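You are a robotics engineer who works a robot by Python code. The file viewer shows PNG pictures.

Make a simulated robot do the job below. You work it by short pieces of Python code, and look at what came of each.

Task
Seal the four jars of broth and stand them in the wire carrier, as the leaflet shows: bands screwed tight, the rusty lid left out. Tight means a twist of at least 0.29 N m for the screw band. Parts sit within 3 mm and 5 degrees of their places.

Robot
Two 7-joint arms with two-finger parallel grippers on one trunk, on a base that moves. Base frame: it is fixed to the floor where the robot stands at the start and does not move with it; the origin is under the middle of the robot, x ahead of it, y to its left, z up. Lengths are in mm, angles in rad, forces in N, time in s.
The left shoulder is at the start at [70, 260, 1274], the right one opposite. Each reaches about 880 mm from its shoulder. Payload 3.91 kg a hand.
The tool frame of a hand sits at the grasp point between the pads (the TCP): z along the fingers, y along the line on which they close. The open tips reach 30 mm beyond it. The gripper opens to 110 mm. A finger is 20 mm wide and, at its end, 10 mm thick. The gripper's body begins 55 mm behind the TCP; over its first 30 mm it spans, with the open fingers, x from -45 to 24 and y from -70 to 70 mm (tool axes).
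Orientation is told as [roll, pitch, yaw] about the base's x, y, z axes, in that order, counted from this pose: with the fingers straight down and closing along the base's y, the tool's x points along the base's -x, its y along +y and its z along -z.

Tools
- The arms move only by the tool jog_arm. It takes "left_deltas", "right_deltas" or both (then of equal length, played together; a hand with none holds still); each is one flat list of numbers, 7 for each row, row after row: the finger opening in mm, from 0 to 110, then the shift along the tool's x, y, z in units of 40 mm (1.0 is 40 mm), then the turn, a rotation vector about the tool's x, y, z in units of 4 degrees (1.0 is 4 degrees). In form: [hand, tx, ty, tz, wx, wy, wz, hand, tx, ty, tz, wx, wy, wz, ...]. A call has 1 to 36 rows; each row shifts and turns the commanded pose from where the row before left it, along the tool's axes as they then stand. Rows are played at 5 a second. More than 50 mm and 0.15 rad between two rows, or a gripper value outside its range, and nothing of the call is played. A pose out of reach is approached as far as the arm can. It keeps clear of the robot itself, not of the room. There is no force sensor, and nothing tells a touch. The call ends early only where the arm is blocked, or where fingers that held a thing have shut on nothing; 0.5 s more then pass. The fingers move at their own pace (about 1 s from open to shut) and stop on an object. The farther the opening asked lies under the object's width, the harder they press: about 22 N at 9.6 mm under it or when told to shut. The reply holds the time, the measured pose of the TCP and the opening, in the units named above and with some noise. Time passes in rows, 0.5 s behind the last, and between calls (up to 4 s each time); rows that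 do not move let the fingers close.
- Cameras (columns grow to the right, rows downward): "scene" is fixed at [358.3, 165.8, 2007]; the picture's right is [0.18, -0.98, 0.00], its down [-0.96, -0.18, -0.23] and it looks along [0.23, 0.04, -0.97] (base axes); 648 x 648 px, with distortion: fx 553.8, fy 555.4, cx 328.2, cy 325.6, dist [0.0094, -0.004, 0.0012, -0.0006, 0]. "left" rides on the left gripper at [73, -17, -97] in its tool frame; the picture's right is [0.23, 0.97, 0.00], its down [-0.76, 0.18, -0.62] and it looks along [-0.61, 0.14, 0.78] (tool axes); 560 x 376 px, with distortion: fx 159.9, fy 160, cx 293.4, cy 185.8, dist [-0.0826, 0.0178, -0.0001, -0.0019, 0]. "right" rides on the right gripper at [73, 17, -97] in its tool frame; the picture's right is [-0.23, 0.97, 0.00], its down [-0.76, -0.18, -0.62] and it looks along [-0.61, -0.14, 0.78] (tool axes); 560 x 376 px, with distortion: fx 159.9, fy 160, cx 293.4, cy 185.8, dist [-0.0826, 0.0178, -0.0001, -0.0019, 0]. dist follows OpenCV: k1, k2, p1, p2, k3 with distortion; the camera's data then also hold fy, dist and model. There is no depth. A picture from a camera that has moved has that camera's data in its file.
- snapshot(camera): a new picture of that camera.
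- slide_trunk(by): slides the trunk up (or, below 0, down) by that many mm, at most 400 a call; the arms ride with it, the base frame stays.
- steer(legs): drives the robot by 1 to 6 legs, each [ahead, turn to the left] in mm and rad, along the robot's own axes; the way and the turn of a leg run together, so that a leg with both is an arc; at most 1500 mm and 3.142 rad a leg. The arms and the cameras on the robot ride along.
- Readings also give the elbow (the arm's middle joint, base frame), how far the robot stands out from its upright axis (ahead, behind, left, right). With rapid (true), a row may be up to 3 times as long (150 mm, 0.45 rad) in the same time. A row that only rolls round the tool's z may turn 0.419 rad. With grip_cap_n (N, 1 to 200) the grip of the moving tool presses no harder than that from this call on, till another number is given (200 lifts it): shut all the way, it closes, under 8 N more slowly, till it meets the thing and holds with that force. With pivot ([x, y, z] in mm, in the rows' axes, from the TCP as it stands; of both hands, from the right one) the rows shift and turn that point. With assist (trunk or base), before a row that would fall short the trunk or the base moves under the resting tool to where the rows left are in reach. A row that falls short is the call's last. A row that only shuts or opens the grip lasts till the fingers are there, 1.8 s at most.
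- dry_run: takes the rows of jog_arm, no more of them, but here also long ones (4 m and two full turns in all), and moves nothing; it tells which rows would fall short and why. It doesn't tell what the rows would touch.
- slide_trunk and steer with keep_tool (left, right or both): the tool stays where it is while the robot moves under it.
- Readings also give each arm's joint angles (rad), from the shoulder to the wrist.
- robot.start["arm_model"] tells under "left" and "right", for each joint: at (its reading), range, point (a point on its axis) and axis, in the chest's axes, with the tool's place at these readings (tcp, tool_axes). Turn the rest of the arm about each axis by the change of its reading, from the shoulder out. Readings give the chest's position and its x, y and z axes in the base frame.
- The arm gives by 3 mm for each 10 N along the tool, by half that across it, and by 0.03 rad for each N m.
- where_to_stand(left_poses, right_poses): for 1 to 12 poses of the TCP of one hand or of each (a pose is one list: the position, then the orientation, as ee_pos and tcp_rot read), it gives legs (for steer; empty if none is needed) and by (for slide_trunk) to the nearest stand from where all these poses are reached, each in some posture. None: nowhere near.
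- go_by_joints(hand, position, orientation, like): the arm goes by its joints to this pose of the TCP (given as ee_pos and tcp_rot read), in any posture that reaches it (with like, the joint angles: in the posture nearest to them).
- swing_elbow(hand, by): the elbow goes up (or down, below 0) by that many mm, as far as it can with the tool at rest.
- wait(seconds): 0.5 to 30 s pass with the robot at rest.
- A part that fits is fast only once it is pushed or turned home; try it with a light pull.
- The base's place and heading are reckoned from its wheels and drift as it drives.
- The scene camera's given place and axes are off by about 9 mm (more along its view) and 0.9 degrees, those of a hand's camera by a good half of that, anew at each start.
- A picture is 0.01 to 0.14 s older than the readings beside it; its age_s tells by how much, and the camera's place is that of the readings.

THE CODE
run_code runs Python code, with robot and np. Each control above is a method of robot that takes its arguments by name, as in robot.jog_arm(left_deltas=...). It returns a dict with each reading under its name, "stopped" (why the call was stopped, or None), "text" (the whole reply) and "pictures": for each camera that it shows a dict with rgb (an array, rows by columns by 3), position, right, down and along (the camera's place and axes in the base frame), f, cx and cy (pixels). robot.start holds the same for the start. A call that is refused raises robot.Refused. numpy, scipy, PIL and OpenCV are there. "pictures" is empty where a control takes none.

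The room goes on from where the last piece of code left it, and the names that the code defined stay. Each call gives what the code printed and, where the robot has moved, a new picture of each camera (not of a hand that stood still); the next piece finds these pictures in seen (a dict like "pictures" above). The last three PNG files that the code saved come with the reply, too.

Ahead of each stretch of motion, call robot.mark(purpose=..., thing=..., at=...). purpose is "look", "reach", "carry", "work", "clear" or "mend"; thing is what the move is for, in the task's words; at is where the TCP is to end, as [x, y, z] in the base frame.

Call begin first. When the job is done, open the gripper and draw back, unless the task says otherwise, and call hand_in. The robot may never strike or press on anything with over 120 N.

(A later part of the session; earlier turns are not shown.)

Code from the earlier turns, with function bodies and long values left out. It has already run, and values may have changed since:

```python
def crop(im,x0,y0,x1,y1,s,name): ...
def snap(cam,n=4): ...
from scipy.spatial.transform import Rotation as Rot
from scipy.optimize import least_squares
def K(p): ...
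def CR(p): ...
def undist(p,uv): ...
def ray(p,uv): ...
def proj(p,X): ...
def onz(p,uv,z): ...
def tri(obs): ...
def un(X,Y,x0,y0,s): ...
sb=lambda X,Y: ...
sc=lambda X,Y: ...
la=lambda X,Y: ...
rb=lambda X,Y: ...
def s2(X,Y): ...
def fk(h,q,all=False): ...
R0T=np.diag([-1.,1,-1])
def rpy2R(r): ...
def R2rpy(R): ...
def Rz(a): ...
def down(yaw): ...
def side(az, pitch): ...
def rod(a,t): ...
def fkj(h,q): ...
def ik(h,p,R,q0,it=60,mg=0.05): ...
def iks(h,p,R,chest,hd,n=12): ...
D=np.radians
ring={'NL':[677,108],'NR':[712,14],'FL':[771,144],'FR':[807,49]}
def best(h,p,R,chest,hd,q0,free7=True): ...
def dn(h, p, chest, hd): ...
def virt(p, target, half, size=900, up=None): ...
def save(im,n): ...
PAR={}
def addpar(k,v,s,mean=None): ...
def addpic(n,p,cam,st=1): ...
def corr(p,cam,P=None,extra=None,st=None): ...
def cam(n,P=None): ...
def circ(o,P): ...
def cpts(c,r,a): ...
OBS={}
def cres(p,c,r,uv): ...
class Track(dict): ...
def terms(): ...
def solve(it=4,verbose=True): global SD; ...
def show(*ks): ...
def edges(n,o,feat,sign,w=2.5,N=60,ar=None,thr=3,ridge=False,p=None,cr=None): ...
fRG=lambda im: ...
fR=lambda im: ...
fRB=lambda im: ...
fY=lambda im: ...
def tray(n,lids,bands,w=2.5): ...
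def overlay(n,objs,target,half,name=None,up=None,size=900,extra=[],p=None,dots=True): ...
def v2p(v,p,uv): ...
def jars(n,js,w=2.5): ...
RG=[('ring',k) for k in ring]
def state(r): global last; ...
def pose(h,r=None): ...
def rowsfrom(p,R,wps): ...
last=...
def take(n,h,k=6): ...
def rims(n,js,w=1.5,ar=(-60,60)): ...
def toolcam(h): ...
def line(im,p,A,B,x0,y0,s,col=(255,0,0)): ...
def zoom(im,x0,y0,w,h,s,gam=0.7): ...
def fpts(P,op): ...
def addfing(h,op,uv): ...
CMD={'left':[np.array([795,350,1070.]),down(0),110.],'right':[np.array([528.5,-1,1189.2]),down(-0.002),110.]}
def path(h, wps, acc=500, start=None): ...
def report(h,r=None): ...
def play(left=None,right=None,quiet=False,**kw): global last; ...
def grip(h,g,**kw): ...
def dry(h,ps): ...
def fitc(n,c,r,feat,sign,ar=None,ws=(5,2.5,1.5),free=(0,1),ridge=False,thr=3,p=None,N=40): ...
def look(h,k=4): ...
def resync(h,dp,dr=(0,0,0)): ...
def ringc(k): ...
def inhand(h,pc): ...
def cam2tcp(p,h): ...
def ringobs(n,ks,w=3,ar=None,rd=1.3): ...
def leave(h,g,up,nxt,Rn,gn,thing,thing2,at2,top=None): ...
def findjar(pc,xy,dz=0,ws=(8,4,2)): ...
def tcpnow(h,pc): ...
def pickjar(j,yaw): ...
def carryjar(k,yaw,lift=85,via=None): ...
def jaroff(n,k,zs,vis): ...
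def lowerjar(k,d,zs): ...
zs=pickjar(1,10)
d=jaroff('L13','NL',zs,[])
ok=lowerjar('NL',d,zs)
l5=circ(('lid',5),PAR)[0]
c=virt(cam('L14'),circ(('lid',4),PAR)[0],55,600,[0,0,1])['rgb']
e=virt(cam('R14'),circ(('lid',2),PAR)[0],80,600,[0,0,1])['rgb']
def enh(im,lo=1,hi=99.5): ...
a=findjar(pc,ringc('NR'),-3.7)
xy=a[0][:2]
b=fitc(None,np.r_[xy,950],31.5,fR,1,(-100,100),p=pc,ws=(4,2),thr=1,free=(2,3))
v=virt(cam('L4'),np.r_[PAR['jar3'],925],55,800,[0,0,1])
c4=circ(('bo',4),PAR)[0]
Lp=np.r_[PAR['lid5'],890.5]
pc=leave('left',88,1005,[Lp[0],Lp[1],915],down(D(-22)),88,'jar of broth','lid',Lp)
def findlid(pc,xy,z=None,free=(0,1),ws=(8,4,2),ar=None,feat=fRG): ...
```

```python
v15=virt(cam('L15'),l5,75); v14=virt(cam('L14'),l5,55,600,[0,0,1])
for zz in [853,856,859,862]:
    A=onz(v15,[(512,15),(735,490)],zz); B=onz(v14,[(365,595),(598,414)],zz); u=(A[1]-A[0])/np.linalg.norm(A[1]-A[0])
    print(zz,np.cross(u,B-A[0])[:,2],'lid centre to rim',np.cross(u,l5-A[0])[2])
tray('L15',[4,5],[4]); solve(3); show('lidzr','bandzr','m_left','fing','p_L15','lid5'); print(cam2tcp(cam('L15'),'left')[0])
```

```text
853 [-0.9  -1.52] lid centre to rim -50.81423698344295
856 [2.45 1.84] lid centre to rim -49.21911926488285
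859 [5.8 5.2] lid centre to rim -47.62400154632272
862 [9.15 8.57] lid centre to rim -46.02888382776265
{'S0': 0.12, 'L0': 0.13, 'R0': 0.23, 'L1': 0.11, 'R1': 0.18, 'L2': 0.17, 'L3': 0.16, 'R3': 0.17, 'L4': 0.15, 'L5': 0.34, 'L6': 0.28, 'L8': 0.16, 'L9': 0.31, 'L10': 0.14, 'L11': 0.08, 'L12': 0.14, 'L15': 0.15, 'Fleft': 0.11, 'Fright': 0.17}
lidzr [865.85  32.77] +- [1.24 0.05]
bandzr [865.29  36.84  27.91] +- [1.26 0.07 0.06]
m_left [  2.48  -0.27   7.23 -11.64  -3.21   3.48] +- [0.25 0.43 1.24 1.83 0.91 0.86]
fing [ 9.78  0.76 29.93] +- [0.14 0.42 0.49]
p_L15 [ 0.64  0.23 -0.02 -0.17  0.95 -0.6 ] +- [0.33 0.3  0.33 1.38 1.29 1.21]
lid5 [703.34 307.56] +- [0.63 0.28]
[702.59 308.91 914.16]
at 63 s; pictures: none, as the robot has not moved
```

```python
def lidinhand(pc,ws=(6,3,2),ar=None,z0=-24,feat=fRG):
    q=inhand('left',pc); return findlid(q,[0,0],z0,free=(0,1,2),ws=ws,ar=ar,feat=feat)
def picklid(i,pc):
    a=findlid(pc,PAR['lid%d'%i],free=(0,1,2)); t=cam2tcp(pc,'left')[0]; print('lid',a,'tcp',t)
    assert np.linalg.norm(a[0][:2]-PAR['lid%d'%i])<3.5 and a[1]>45
    rel=a[0][:3]+[0,0,24.2]-t; T=0.6*(CMD['left'][0]+rel)+0.4*np.r_[PAR['lid%d'%i],890.0]
    robot.mark(purpose='reach',thing='lid',at=T.tolist())
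    play(left=path('left',[dict(p=T,g=80,v=50)]))
    a=lidinhand(look('left'),ar=[(-65,65),(115,245)]); print('before closing',a)
    assert abs(a[0][0])<3 and abs(a[0][1])<4 and -26<a[0][2]<-21.5
    grip('left',50,grip_cap_n=10)
    a=lidinhand(look('left'),ar=[(-60,60),(120,240)]); print('in hand',a); return a
a=picklid(5,cam('L15'))
```

```text
lid (array([703.59, 307.32, 865.38,  32.77]), 60, 0.1) tcp [702.59 308.91 914.16]
left t 64.0 pos [706.  307.2 888.3] err [ 1.97  0.5  -1.95] roterr(mrad) [ 4.  6. -0.] open 80.2 q [ 1.63  0.66 -2.15  1.78 -1.04 -0.06  2.27] stopped None
before closing (array([ -1.67,  -0.63, -25.14,  32.77]), 120, 0.1)
left t 65.5 pos [704.9 308.2 890.3] err [0.87 1.5  0.05] roterr(mrad) [ 1.  5. -0.] open 64.0 q [ 1.63  0.66 -2.15  1.78 -1.04 -0.06  2.27] stopped None
in hand (array([ -0.92,  -0.03, -25.16,  32.77]), 120, 0.1)
at 66 s; pictures: scene, left
```

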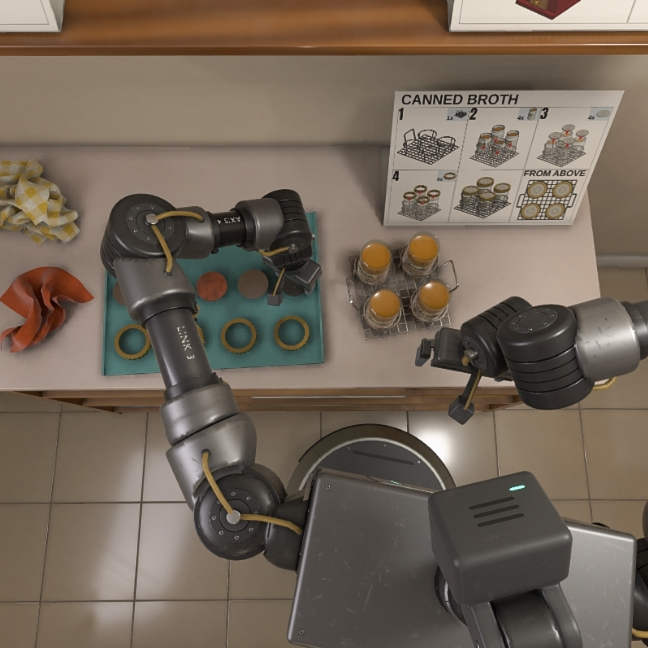

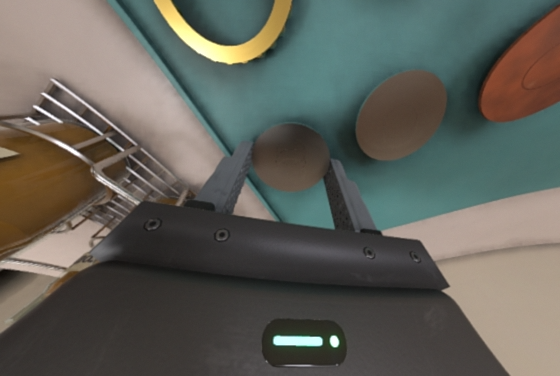

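```python
JP={'FR':np.array([799.5,56.3]),'NR':np.array([706,21.]),'FL':np.array([764.5,147.5]),'NL':np.array([670.2,113.6])}
ZRIM=949.8
def carry(h,k,yaw,off,zh,thing,top=1010,zend=978):
    p=CMD[h][0].copy(); R=down(D(yaw)); T=np.r_[JP[k],zh]-Rz(D(yaw))@[off[0],off[1],0]
    u=T[:2]-p[:2]; L=np.linalg.norm(u); u/=L
    s=max(0,(p[1]-290)/-u[1])   # be at full height before the carrier's left jars
    if s>40: w=[dict(p=p+[0,0,30],v=110,b=18),dict(p=np.r_[p[:2]+u*s,top],R=R,v=230,b=50)]
    else: w=[dict(p=p+[0,0,15],v=90,b=0),dict(p=np.r_[p[:2],top],v=200,b=45)]
    ps=path(h,w+[dict(p=np.r_[T[:2],top],R=R,v=220,b=18),dict(p=T,v=80)],acc=400)
    k_=robot.dry_run(**{h+'_deltas':rowsfrom(CMD[h][0],CMD[h][1],ps)})['text']; assert 'every row' in k_,k_
    robot.mark(purpose='carry',thing=thing,at=[T[0],T[1],zend])
    return ps
play(left=carry('left','FR',-22,a[0],988,'lid'))
take('L16','left'); pc=cam('L16'); t,R=cam2tcp(pc,'left'); print(t)
for k in ['FL','NR']: print(k,findjar(pc,JP[k],-3.7),JP[k])
overlay('L16',[],np.r_[JP['FR'],950],65,'a.png',extra=[(np.r_[JP['FR'],ZRIM],31.8),(t+R@R0T@a[0][:3],32.77)]);
```

```text
left t 68.6 pos [799.6  55.2 988.2] err [-0.76 -0.78  0.2 ] roterr(mrad) [4. 2. 1.] open 64.0 q [ 1.75 -0.01 -2.04  1.23 -1.18  0.32  2.44] stopped None
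[800.83  55.08 988.9 ]
FL (array([765.45, 147.09, 935.32,  28.09]), 40, 0.05) [764.5 147.5]
NR (array([706.78,  20.31, 935.32,  28.09]), 23, 0.0) [706.  21.]
at 69 s; pictures: scene, left, a.png
```

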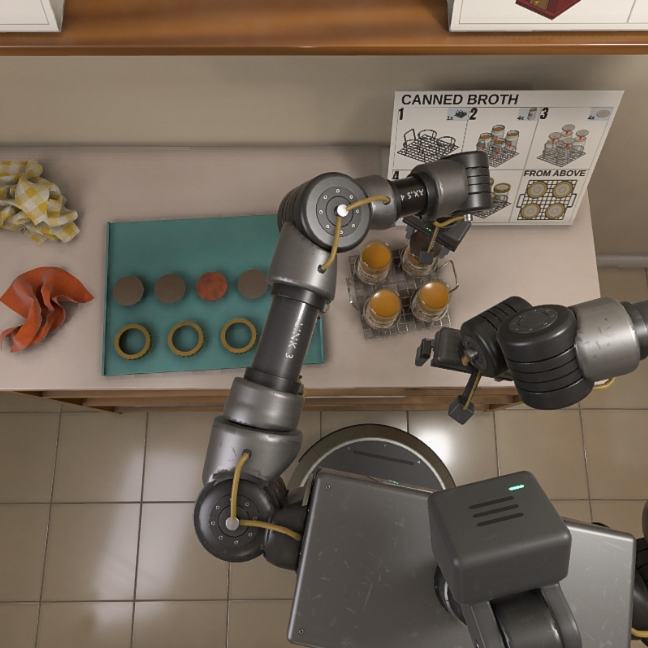

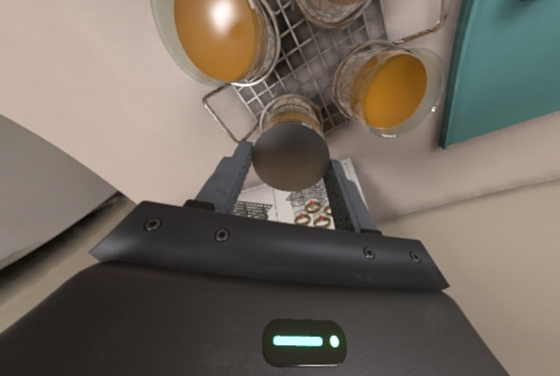

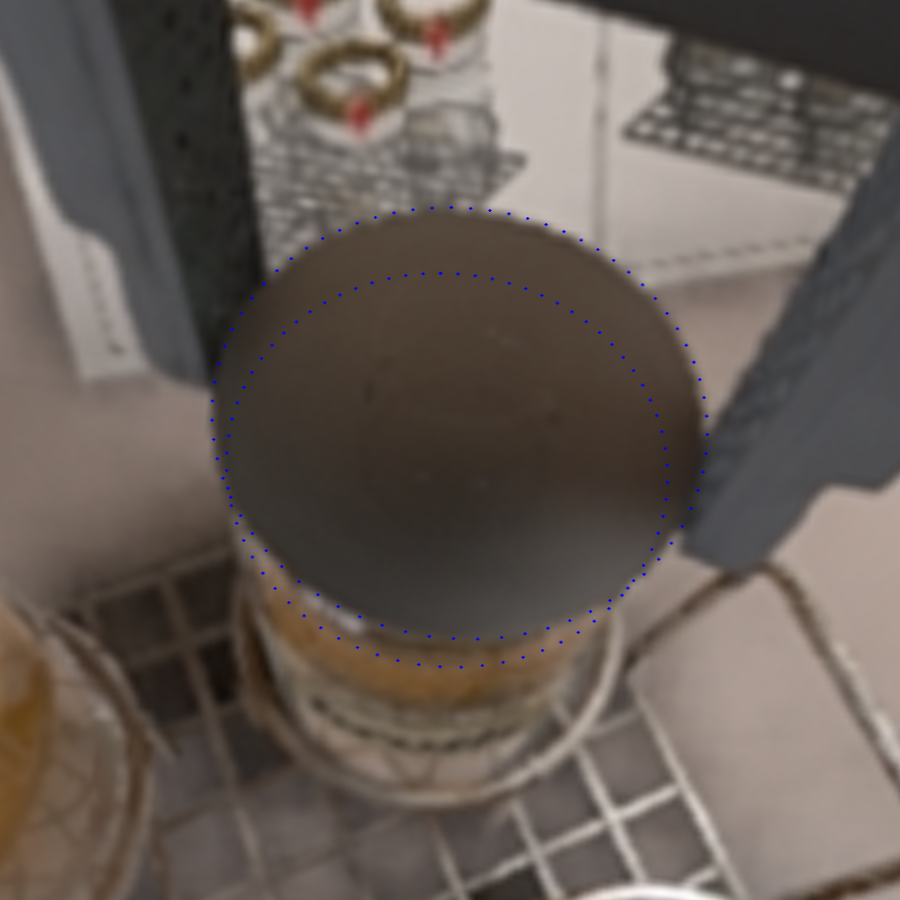

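```python
def manfit(v,uv,x0,free):
    x=np.array(x0,float); uv=np.array(uv,float); free=list(free)
    def f(d):
        y=x.copy(); y[free]+=d; return cres(v,y[:3],y[3],uv)
    s=least_squares(f,np.zeros(len(free))); x[free]+=s.x; return x,s.fun
v=virt(cam('L4'),np.r_[PAR['jar3'],925],55,800,[0,0,1])
print(manfit(v,[(135,245),(668,260),(400,92),(400,400),(250,372),(560,372),(230,132),(570,122)],np.r_[PAR['jar3'],953,31],(2,3)))
v=virt(cam('L11'),np.r_[xy,925],55,800,[0,0,1])
print(manfit(v,[(158,265),(657,275),(400,112),(400,428),(260,397),(540,406),(230,160),(570,152)],np.r_[xy,950,31],(2,3)))
v=virt(cam('L16'),np.r_[JP['FL'],930],55,700); A=enh(v['rgb'])
v=virt(cam('L16'),np.r_[JP['FR']+[-20,5],940],45,700); B=enh(v['rgb']); save(np.hstack([A,B]),'a.png')
save(np.hstack([overlay('L16',[],np.r_[JP['FL'],930],55,size=700,extra=[([765.45,147.09,ZRIM],31.8)]),overlay('L16',[],np.r_[JP['FR']+[-20,5],940],45,size=700,extra=[(np.r_[JP['FR']+[.9,-.5],ZRIM],31.8)])]),'b.png')
```

```text
(array([779.92, 451.55, 954.43,  31.32]), array([ 3.67, -1.37, -1.05, -0.36,  1.5 , -2.62,  4.05, -5.42]))
(array([706.14,  21.61, 951.65,  30.25]), array([  3.56, -12.39,   3.17,   3.63,   5.41,  -3.18,   5.42,  -1.89]))
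at 69 s; pictures: a.png, b.png
```

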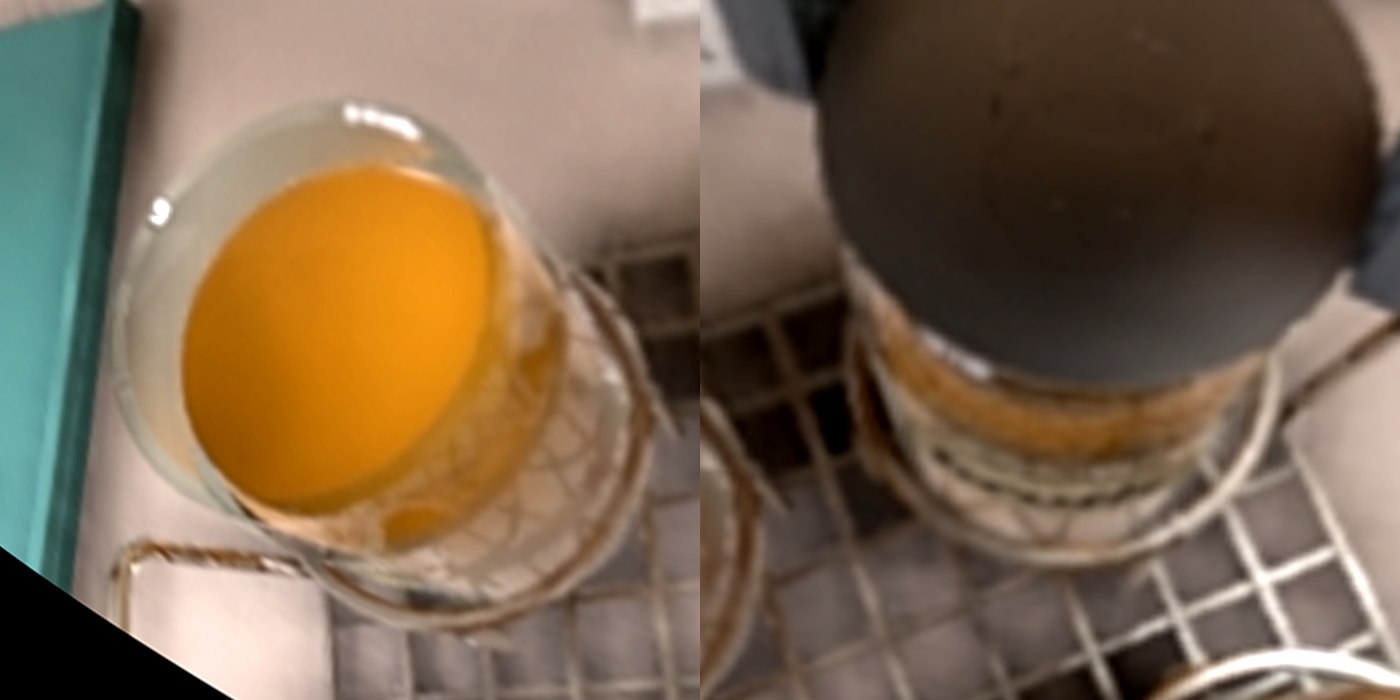

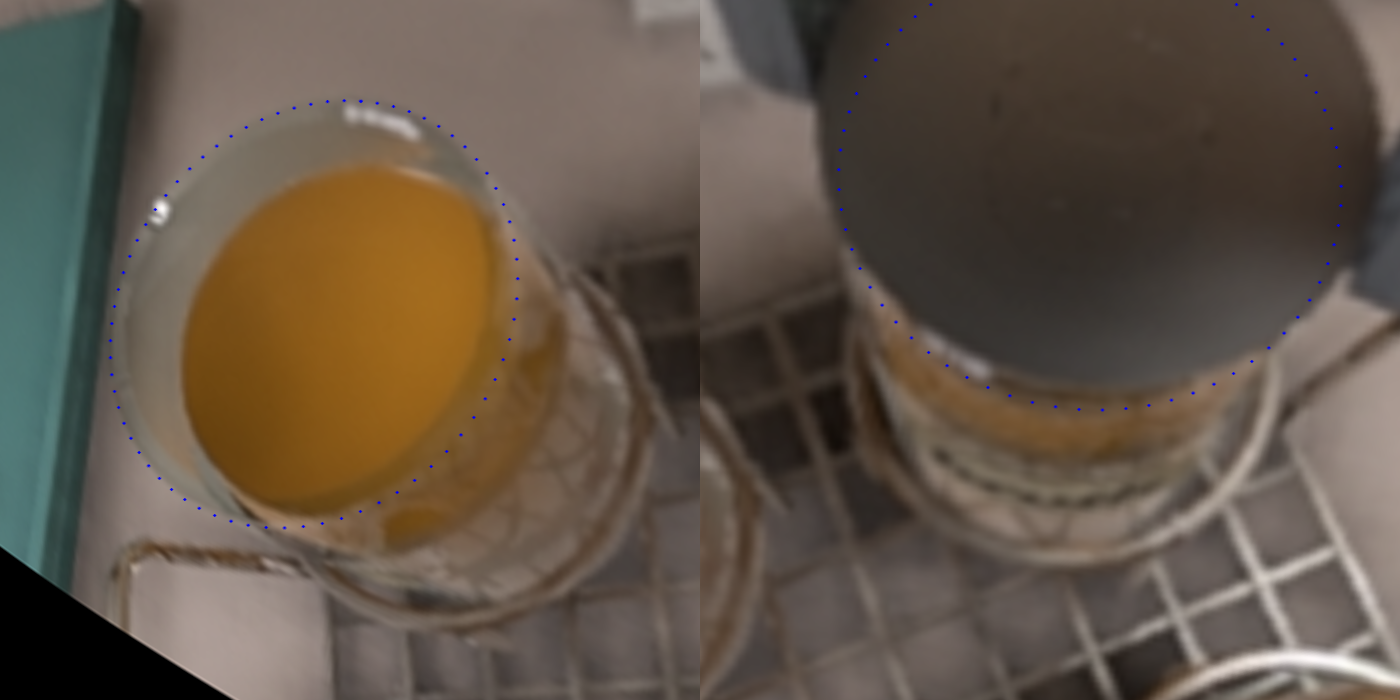

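```python
ZRIM=950.5
T=CMD['left'][0]+[0.2,0.3,0]; T[2]=976.5
play(left=path('left',[dict(p=T,v=20)]))
pc=look('left'); t,R=cam2tcp(pc,'left'); print(t)
for k in ['FL']: print(k,findjar(pc,JP[k],-3.7),JP[k])
b=findlid(inhand('left',pc),[0,0],-25.16,ws=(3,2),ar=[(-60,60),(120,240)],feat=lambda im:-fR(im)); print(b, findlid(inhand('left',cam('L16')),[0,0],-25.16,ws=(3,2),ar=[(-60,60),(120,240)],feat=lambda im:-fR(im)))
```

```text
left t 69.7 pos [801.4  55.2 975.3] err [ 0.84 -1.08 -1.2 ] roterr(mrad) [ 3. -0.  1.] open 64.0 q [ 1.72 -0.01 -2.05  1.21 -1.17  0.31  2.43] stopped None
[802.7   56.02 975.86]
FL (array([765.66, 145.47, 935.32,  28.09]), 40, 0.1) [764.5 147.5]
(array([ -1.14,   0.1 , -25.16,  32.77]), 117, 0.19) (array([ -1.05,   0.08, -25.16,  32.77]), 109, 0.2)
at 70 s; pictures: scene, left
```

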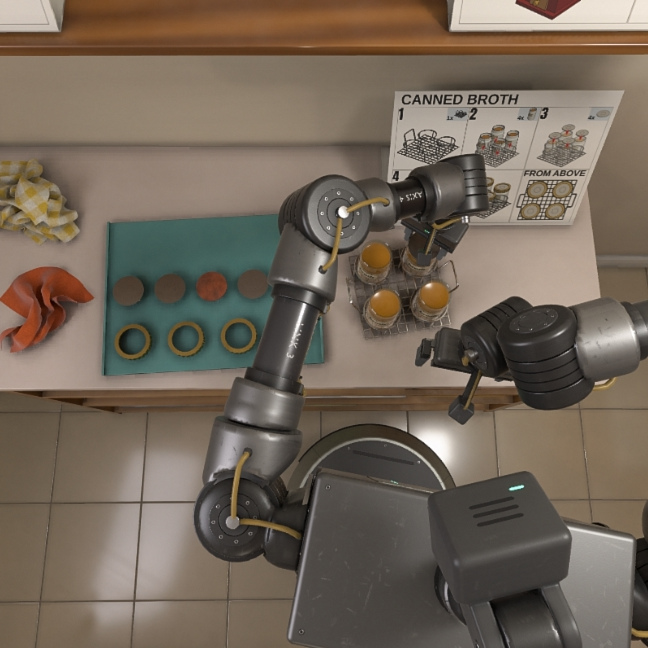

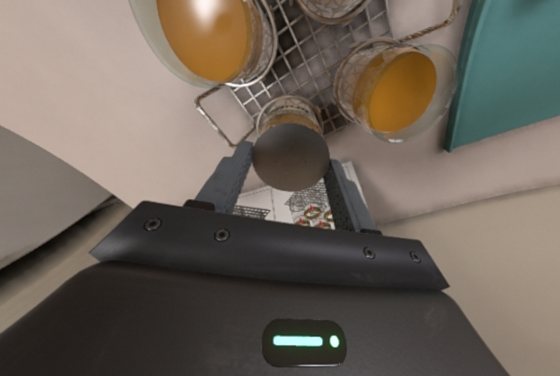

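```python
JI={'FR':11,'NR':12,'FL':13,'NL':14}
for k,i in JI.items(): addpar('jar%d'%i,JP[k],1.0)
addpar('dzc',[-3.7],.5)
_circ0=circ
def circ(o,P):
    c,r=_circ0(o,P)
    if o[0] in('jt','jr','jb') and o[1]>10: c=c+[0,0,P['dzc'][0]]
    return c,r
def cjars(n,ks,w=2.5,ar=(-80,80)):
    for k in ks: OBS[(n,('jt',JI[k]))]=edges(n,('jt',JI[k]),fRB,-1,w,N=30,ar=ar)
take('L17','left')
for i in range(2):
    cjars('S15',JI); cjars('L16',['FL','NR']); cjars('L17',['FL','NR'],w=3.5); cjars('L11',['NR'])
    for n in ['L16','L17']: 
        ringobs(n,['FR','FL','NR'],ar=(125,235),w=2.5)
    solve(2,False)
show('p_L16','p_L17','jar11','jar12','jar13','jar14','dzc','jarzr')
for n in ['L16','L17']:
    t,R=cam2tcp(cam(n),'left'); print(t,t+R@R0T@a[0][:3])
overlay('L17',RG+[('jt',12),('jt',13)],np.r_[JP['FR']+[-30,20],900],130,'a.png');
```

```text
p_L16 [-0.23 -0.5   0.    0.74  0.18 -0.73] +- [0.34 0.32 0.32 1.36 1.3  1.25]
p_L17 [ 0.41 -0.58 -0.96  1.07  0.42  0.59] +- [0.33 0.31 0.31 1.37 1.3  1.24]
jar11 [799.71  55.9 ] +- [0.55 0.46]
jar12 [706.    20.08] +- [0.43 0.36]
jar13 [764.45 147.14] +- [0.44 0.35]
jar14 [670.68 113.44] +- [0.51 0.46]
dzc [-4.11] +- [0.35]
jarzr [939.42  28.13 855.88  30.15 953.64  32.09] +- [0.95 0.1  1.   0.13 0.97 0.25]
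[800.35  54.94 988.54] [799.41  55.31 963.38]
[801.64  56.65 976.18] [800.71  57.   951.02]
at 70 s; pictures: a.png
```

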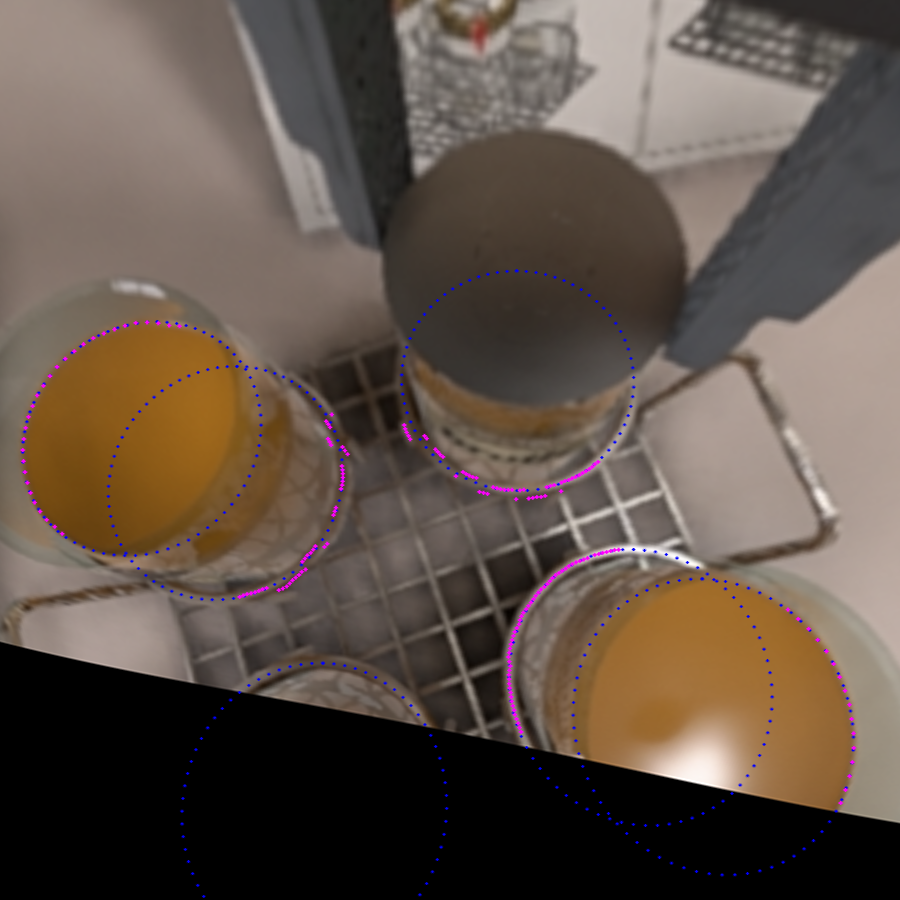

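```python
for k,i in JI.items(): JP[k]=PAR['jar%d'%i].copy()
Lp=np.r_[PAR['lid4'],890.5]
pc=leave('left',84,1003,[Lp[0],Lp[1],915],down(D(-22)),88,'lid','lid',Lp)
fnR=lambda im:-fR(im)
print('after opening',findlid(inhand('left',pc),[0,0],-25.16,ws=(3,2),ar=[(-60,60),(120,240)],feat=fnR))
save(virt(pc,np.r_[JP['FR'],950],60,700)['rgb'],'a.png')
def scene(k=8): return corr(snap('scene',k),'scene')
sp=scene(); print(findlid(sp,JP['FR'],953,ws=(2,1.5),feat=fnR),JP['FR'])
overlay(None,[],[740,80,920],130,'b.png',p=sp,extra=[(np.r_[JP['FR'],953],32.5)]);
```

```text
left t 73.8 pos [681.9 392.3 915.2] err [ 0.57 -0.81  0.2 ] roterr(mrad) [2. 2. 1.] open 88.0 q [ 1.7   0.9  -2.14  1.84 -1.1  -0.04  2.09] stopped None
after opening (array([ -1.24,  -0.04, -25.16,  32.76]), 117, 0.17)
(array([798.52,  57.4 , 953.  ,  32.76]), 45, 0.23) [799.71  55.9 ]
at 74 s; pictures: scene, left, a.png, b.png
```

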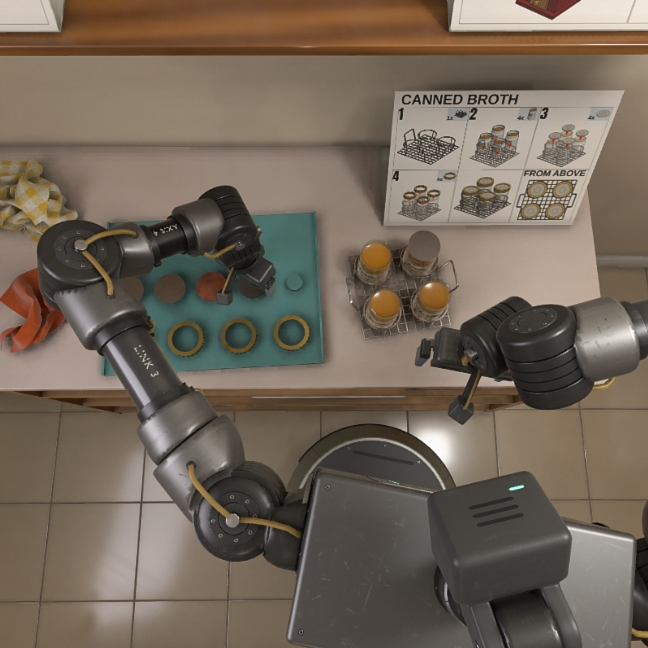

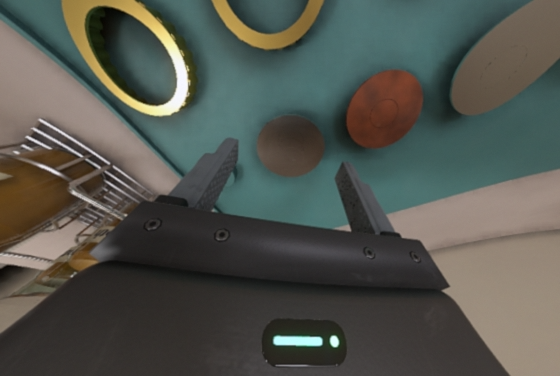

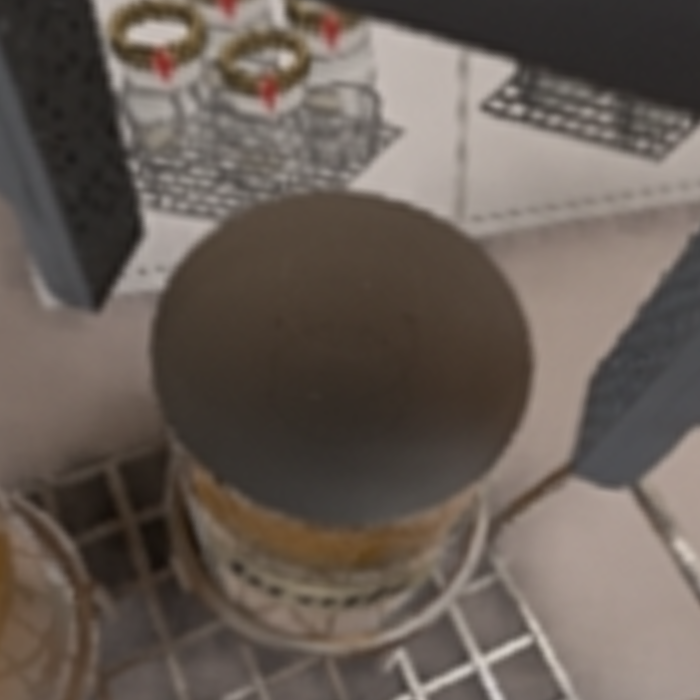

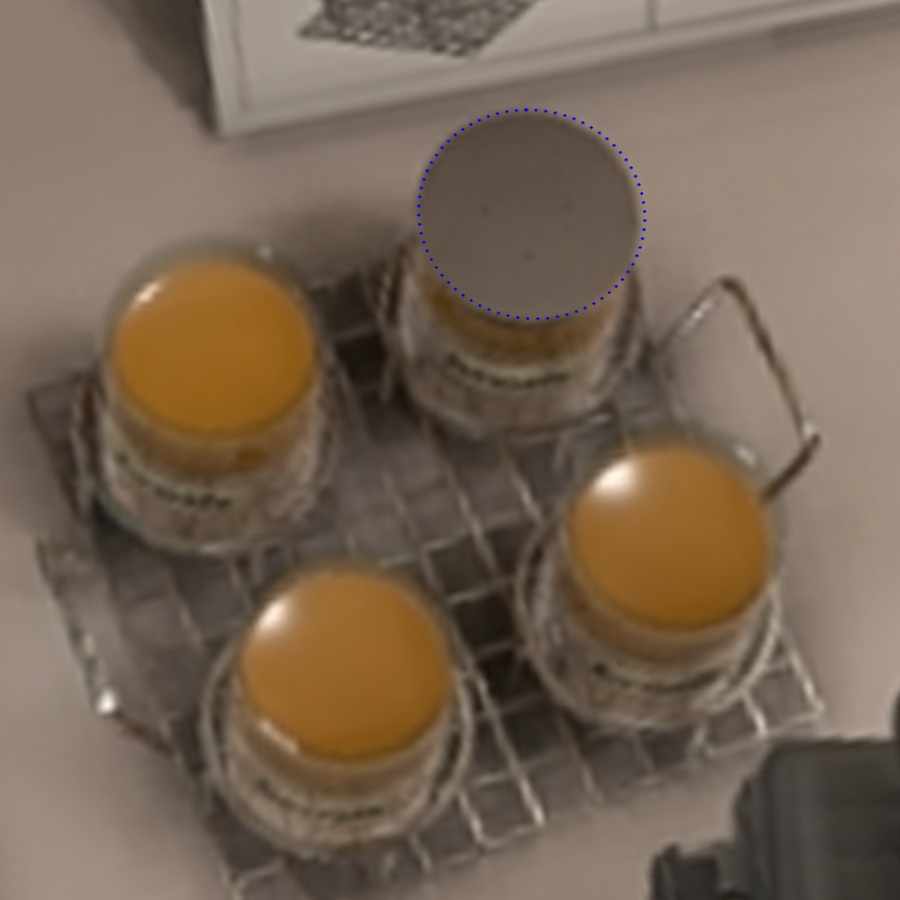

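```python
def findlid(pc,xy,z=None,free=(0,1),ws=(8,4,2),ar=None,feat=fRG,r=32.45):
    return fitc(None,[xy[0],xy[1],PAR['lidzr'][0] if z is None else z],r,feat,-1,ar,p=pc,ws=ws,free=free,N=60)
def picklid(i,pc):
    a=findlid(pc,PAR['lid%d'%i],free=(0,1,2)); t=cam2tcp(pc,'left')[0]; print('lid',a,'tcp',t)
    assert np.linalg.norm(a[0][:2]-PAR['lid%d'%i])<3.5 and a[1]>45
    rel=a[0][:3]+[0,0,23.2]-t; T=0.6*(CMD['left'][0]+rel)+0.4*np.r_[PAR['lid%d'%i],889.5]
    robot.mark(purpose='reach',thing='lid',at=T.tolist())
    play(left=path('left',[dict(p=T,g=80,v=50)]))
    a=lidinhand(look('left'),ar=[(-65,65),(115,245)]); print('before closing',a)
    assert abs(a[0][0])<3.5 and abs(a[0][1])<4 and -25.5<a[0][2]<-20.5
    grip('left',50,grip_cap_n=10); assert 62<last['left_opening']<66
    a=lidinhand(look('left'),ar=[(-60,60),(120,240)]); print('in hand',a); return a[0][:3]
def lidoff(n,k,off,vis):
    take(n,'left')
    for i in range(2): cjars(n,vis); solve(2,False)
    pc=cam(n); t,R=cam2tcp(pc,'left'); 
    if not vis: t=tcpnow('left',pc)
    b=findlid(inhand('left',pc),off,off[2],ws=(3,2),ar=[(-60,60),(120,240)],feat=fnR)
    c=t+R@R0T@off; J=PAR['jar%d'%JI[k]]; print('in hand',b,'lid',c,'jar',J); show('p_'+n)
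    overlay(n,[('jt',JI[v]) for v in vis],np.r_[J,940],110,'a.png',extra=[(np.r_[J,ZRIM],31.3),(ringc(k),37.8)],size=800)
    return J-c[:2]
off=picklid(4,look('left'))
play(left=carry('left','NR',-30,off,985,'lid'))
d=lidoff('L18','NR',off,['NL','FL']); print(d)
```

```text
lid (array([680.98, 393.87, 867.38,  32.45]), 60, 0.1) tcp [682.12 393.65 916.09]
left t 75.1 pos [681.3 393.6 888.6] err [ 0.66  0.35 -0.9 ] roterr(mrad) [2. 2. 1.] open 80.1 q [ 1.64  0.89 -2.14  1.8  -1.06 -0.07  2.07] stopped None
before closing (array([  0.22,   0.07, -23.67,  32.45]), 120, 0.1)
left t 76.8 pos [681.7 393.4 888.6] err [ 1.06  0.15 -0.9 ] roterr(mrad) [ 0. -4.  2.] open 63.9 q [ 1.63  0.89 -2.14  1.81 -1.05 -0.08  2.07] stopped None
in hand (array([  0.18,  -0.06, -22.97,  32.45]), 120, 0.1)
left t 80.1 pos [706.5  18.9 982.7] err [ 0.62 -1.32 -2.3 ] roterr(mrad) [-1.  0.  5.] open 63.9 q [ 1.73  0.02 -1.92  1.61 -1.22  0.15  2.64] stopped None
in hand (array([  0.02,  -0.  , -22.97,  32.45]), 110, 0.2) lid [706.85  19.13 960.1 ] jar [705.95  20.  ]
p_L18 [ 0.33  0.22 -0.42  0.16  0.29  0.35] +- [0.44 0.38 0.44 1.38 1.33 1.43]
[-0.9   0.87]
at 80 s; pictures: scene, left, a.png
```

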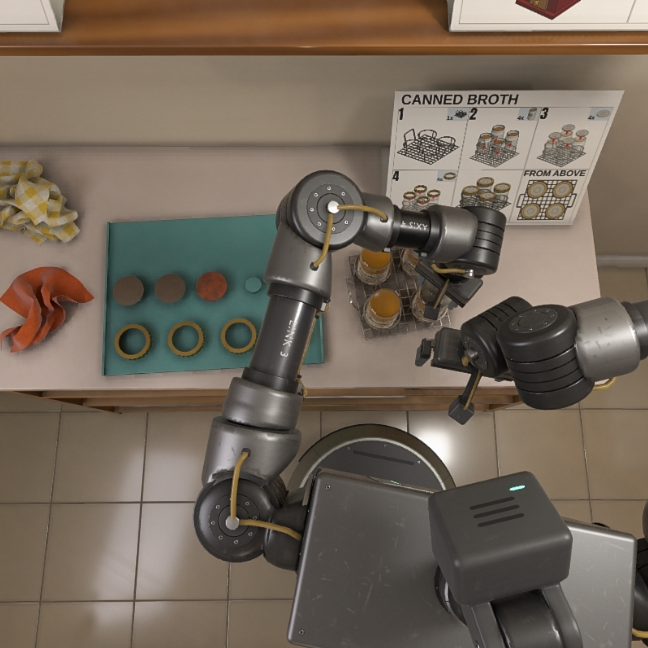

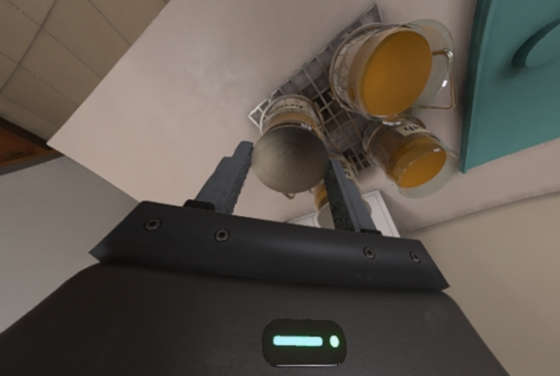

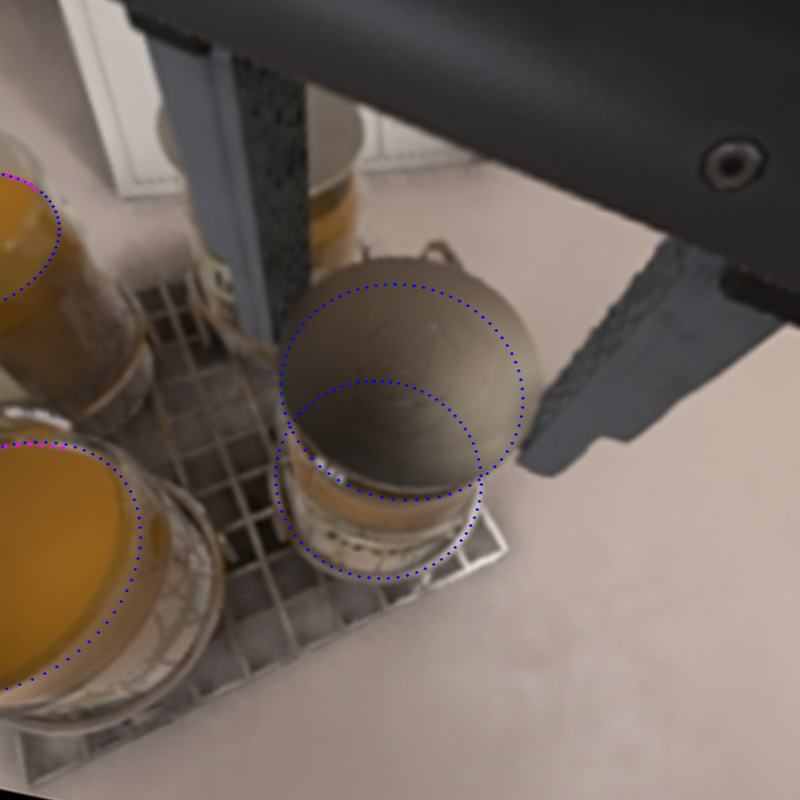

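```python
def lowerlid(n,k,off,d):
    t,R=cam2tcp(cam(n),'left'); zt=(t+R@R0T@off)[2]
    T=CMD['left'][0]+[.8*d[0],.8*d[1],952.1-zt]
    play(left=path('left',[dict(p=T+[0,0,5],v=15,b=1),dict(p=T,v=15)]))
    pc=look('left'); t=tcpnow('left',pc); c=t+pose('left')[1]@R0T@off; print('lid at',c,PAR['jar%d'%JI[k]])
    assert np.linalg.norm(c[:2]-PAR['jar%d'%JI[k]])<2 and c[2]<954.5
lowerlid('L18','NR',off,d)
Lp=np.r_[PAR['lid2'],890]
pc=leave('left',84,1003,[Lp[0],Lp[1],915],down(D(-22)),88,'lid','lid',Lp)
print('after opening',findlid(inhand('left',pc),off,off[2],ws=(3,2),ar=[(-60,60),(120,240)],feat=fnR))
sp=scene(); print(findlid(sp,JP['NR'],952.5,ws=(2,1.5),feat=fnR),JP['NR'])
overlay(None,[],[740,80,920],130,'b.png',p=sp,extra=[(np.r_[JP[k],952.5],32.5) for k in ['FR','NR']]);
off=picklid(2,look('left'))
play(left=carry('left','FL',-22,off,985,'lid'))
d=lidoff('L19','FL',off,['NL']); print(d)
```

```text
left t 80.9 pos [705.1  19.9 979.9] err [-0.06 -1.02  2.9 ] roterr(mrad) [  4. -11.   3.] open 63.9 q [ 1.73  0.01 -1.93  1.61 -1.22  0.13  2.64] stopped None
lid at [705.88  19.24 957.77] [705.95  20.  ]
Traceback (most recent call last):
  File "code42", line 8, in <module>
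    lowerlid('L18','NR',off,d)
    ~~~~~~~~^^^^^^^^^^^^^^^^^^
  File "code42", line 7, in lowerlid
    assert np.linalg.norm(c[:2]-PAR['jar%d'%JI[k]])<2 and c[2]<954.5
           ^^^^^^^^^^^^^^^^^^^^^^^^^^^^^^^^^^^^^^^^^^^^^^^^^^^^^^^^^
AssertionError
at 81 s; pictures: scene, left
```

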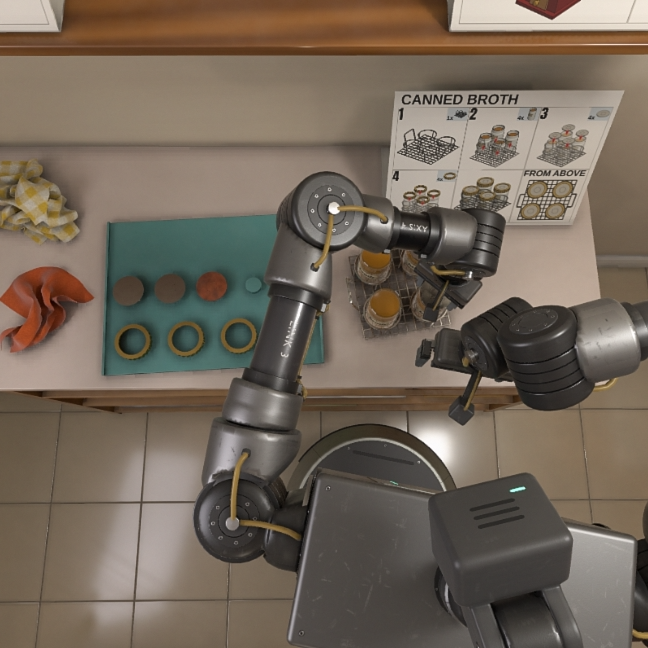

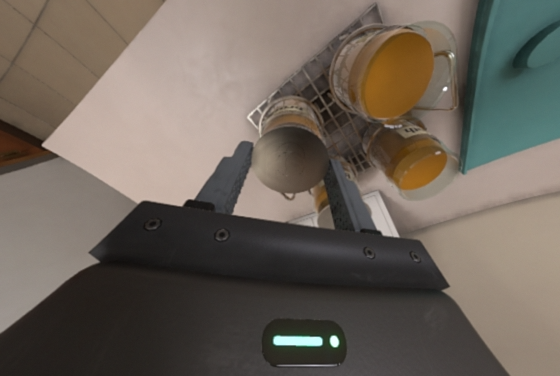

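```python
d=lidoff('L19','NR',off,['NL','FL']); print(d, Rz(D(30))@np.r_[d,0]); t,R=cam2tcp(cam('L19'),'left'); print(t,Rot.from_matrix(R@CMD['left'][1].T).as_rotvec()*1e3,CMD['left'][0])
rp=look('right',16)
save(np.hstack([enh(virt(cam('L19'),np.r_[JP['NR'],945],55,700,up=[.866,-.5,.7])['rgb']),enh(virt(rp,np.r_[JP['NR'],945],65,700,up=[0,0,1])['rgb'])]),'b.png')
```

```text
in hand (array([  0.07,  -0.08, -22.97,  32.45]), 118, 0.12) lid [705.4   18.89 957.4 ] jar [706.03  20.04]
p_L19 [ 0.07 -1.2   0.4   1.9  -0.89 -1.04] +- [0.41 0.37 0.4  1.35 1.3  1.41]
[0.63 1.15] [-0.03  1.31  0.  ]
[705.09  18.88 980.37] [ 6.65 -7.78  1.93] [705.16  20.92 977.  ]
at 81 s; pictures: a.png, b.png
```

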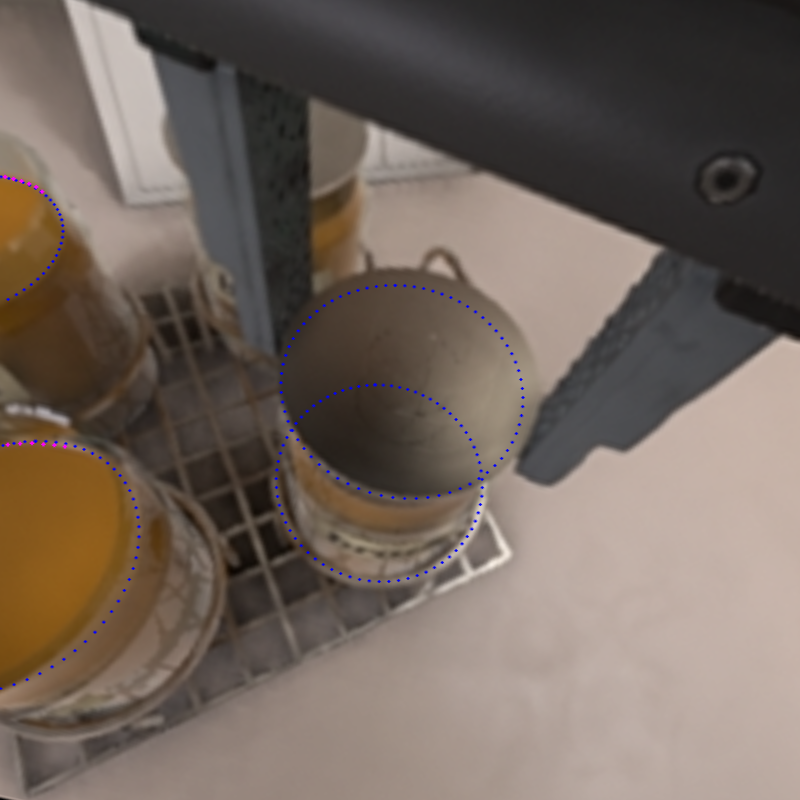

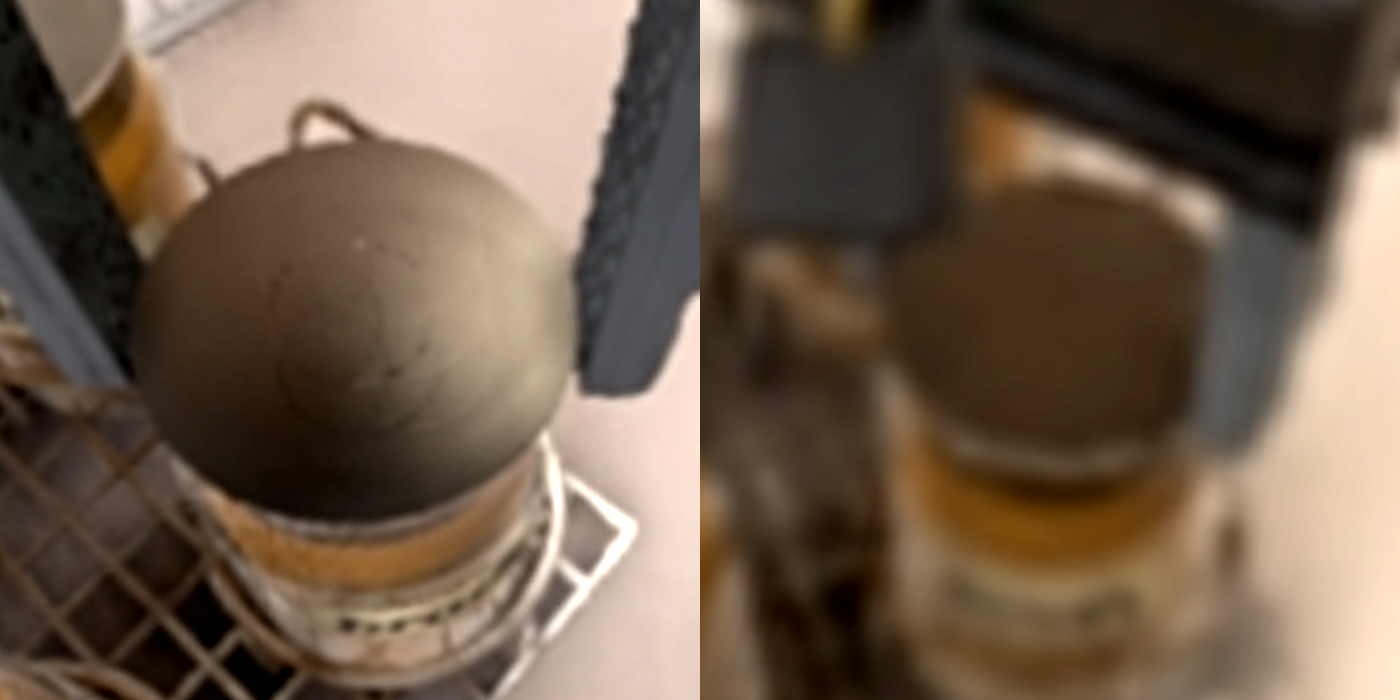

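```python
T=CMD['left'][0]+[.3,.3,0]; T[2]=983.5
robot.mark(purpose='mend',thing='lid',at=[T[0],T[1],975.5])
play(left=path('left',[dict(p=T,v=20)]))
d=lidoff('L20','NR',off,['NL','FL']); print(d, Rz(D(30))@np.r_[d,0]); t,R=cam2tcp(cam('L20'),'left'); print(t)
```

```text
left t 81.9 pos [705.1  21.3 981.4] err [-0.36  0.08 -2.1 ] roterr(mrad) [ 2. -2.  4.] open 63.8 q [ 1.73  0.02 -1.92  1.61 -1.22  0.14  2.64] stopped None
in hand (array([  0.06,  -0.13, -22.97,  32.45]), 115, 0.22) lid [706.44  20.97 959.18] jar [706.02  20.05]
p_L20 [-0.38  0.67  0.22 -0.92 -0.22  0.22] +- [0.39 0.36 0.38 1.34 1.28 1.4 ]
[-0.42 -0.92] [ 0.09 -1.01  0.  ]
[706.26  21.06 982.15]
at 82 s; pictures: scene, a.png
```

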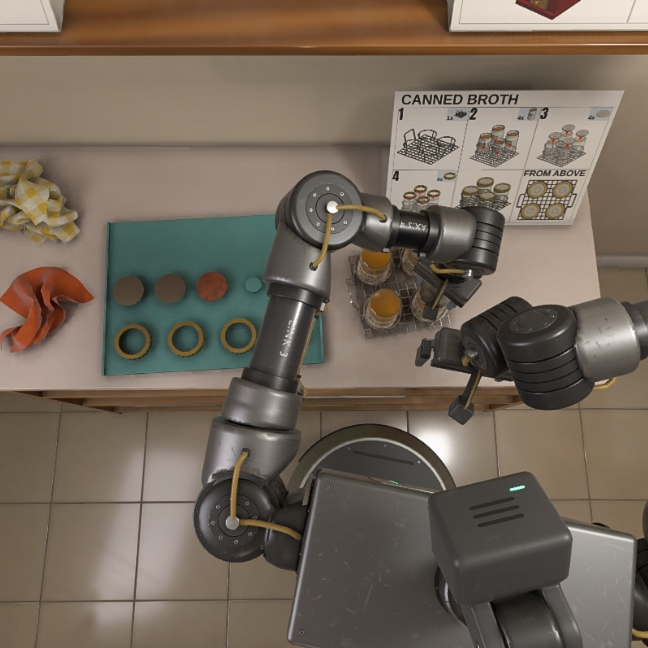

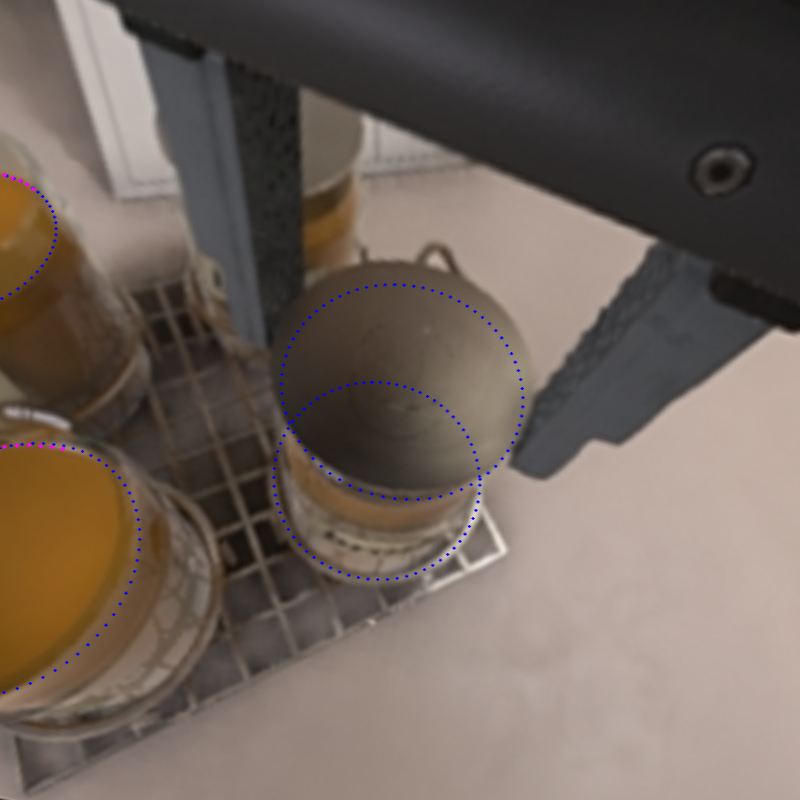

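```python
T=CMD['left'][0]+[0,-.1,0]; T[2]=975.5
robot.mark(purpose='carry',thing='lid',at=T.tolist())
play(left=path('left',[dict(p=T,v=15)]))
d=lidoff('L21','NR',off,['NL','FL']); print(d, Rz(D(30))@np.r_[d,0]); t,R=cam2tcp(cam('L21'),'left'); print(t)
```

```text
left t 82.9 pos [706.   22.7 975.1] err [ 0.54  1.58 -0.4 ] roterr(mrad) [-1. -3.  2.] open 63.8 q [ 1.72  0.02 -1.93  1.61 -1.22  0.13  2.63] stopped None
in hand (array([  0.05,  -0.06, -22.97,  32.45]), 116, 0.19) lid [705.94  20.57 953.09] jar [706.03  20.06]
p_L21 [-0.07 -0.05  0.27  0.12 -0.14 -0.25] +- [0.38 0.35 0.36 1.33 1.27 1.4 ]
[ 0.08 -0.51] [ 0.33 -0.4   0.  ]
[705.76  20.74 976.05]
at 83 s; pictures: scene, left, a.png
```

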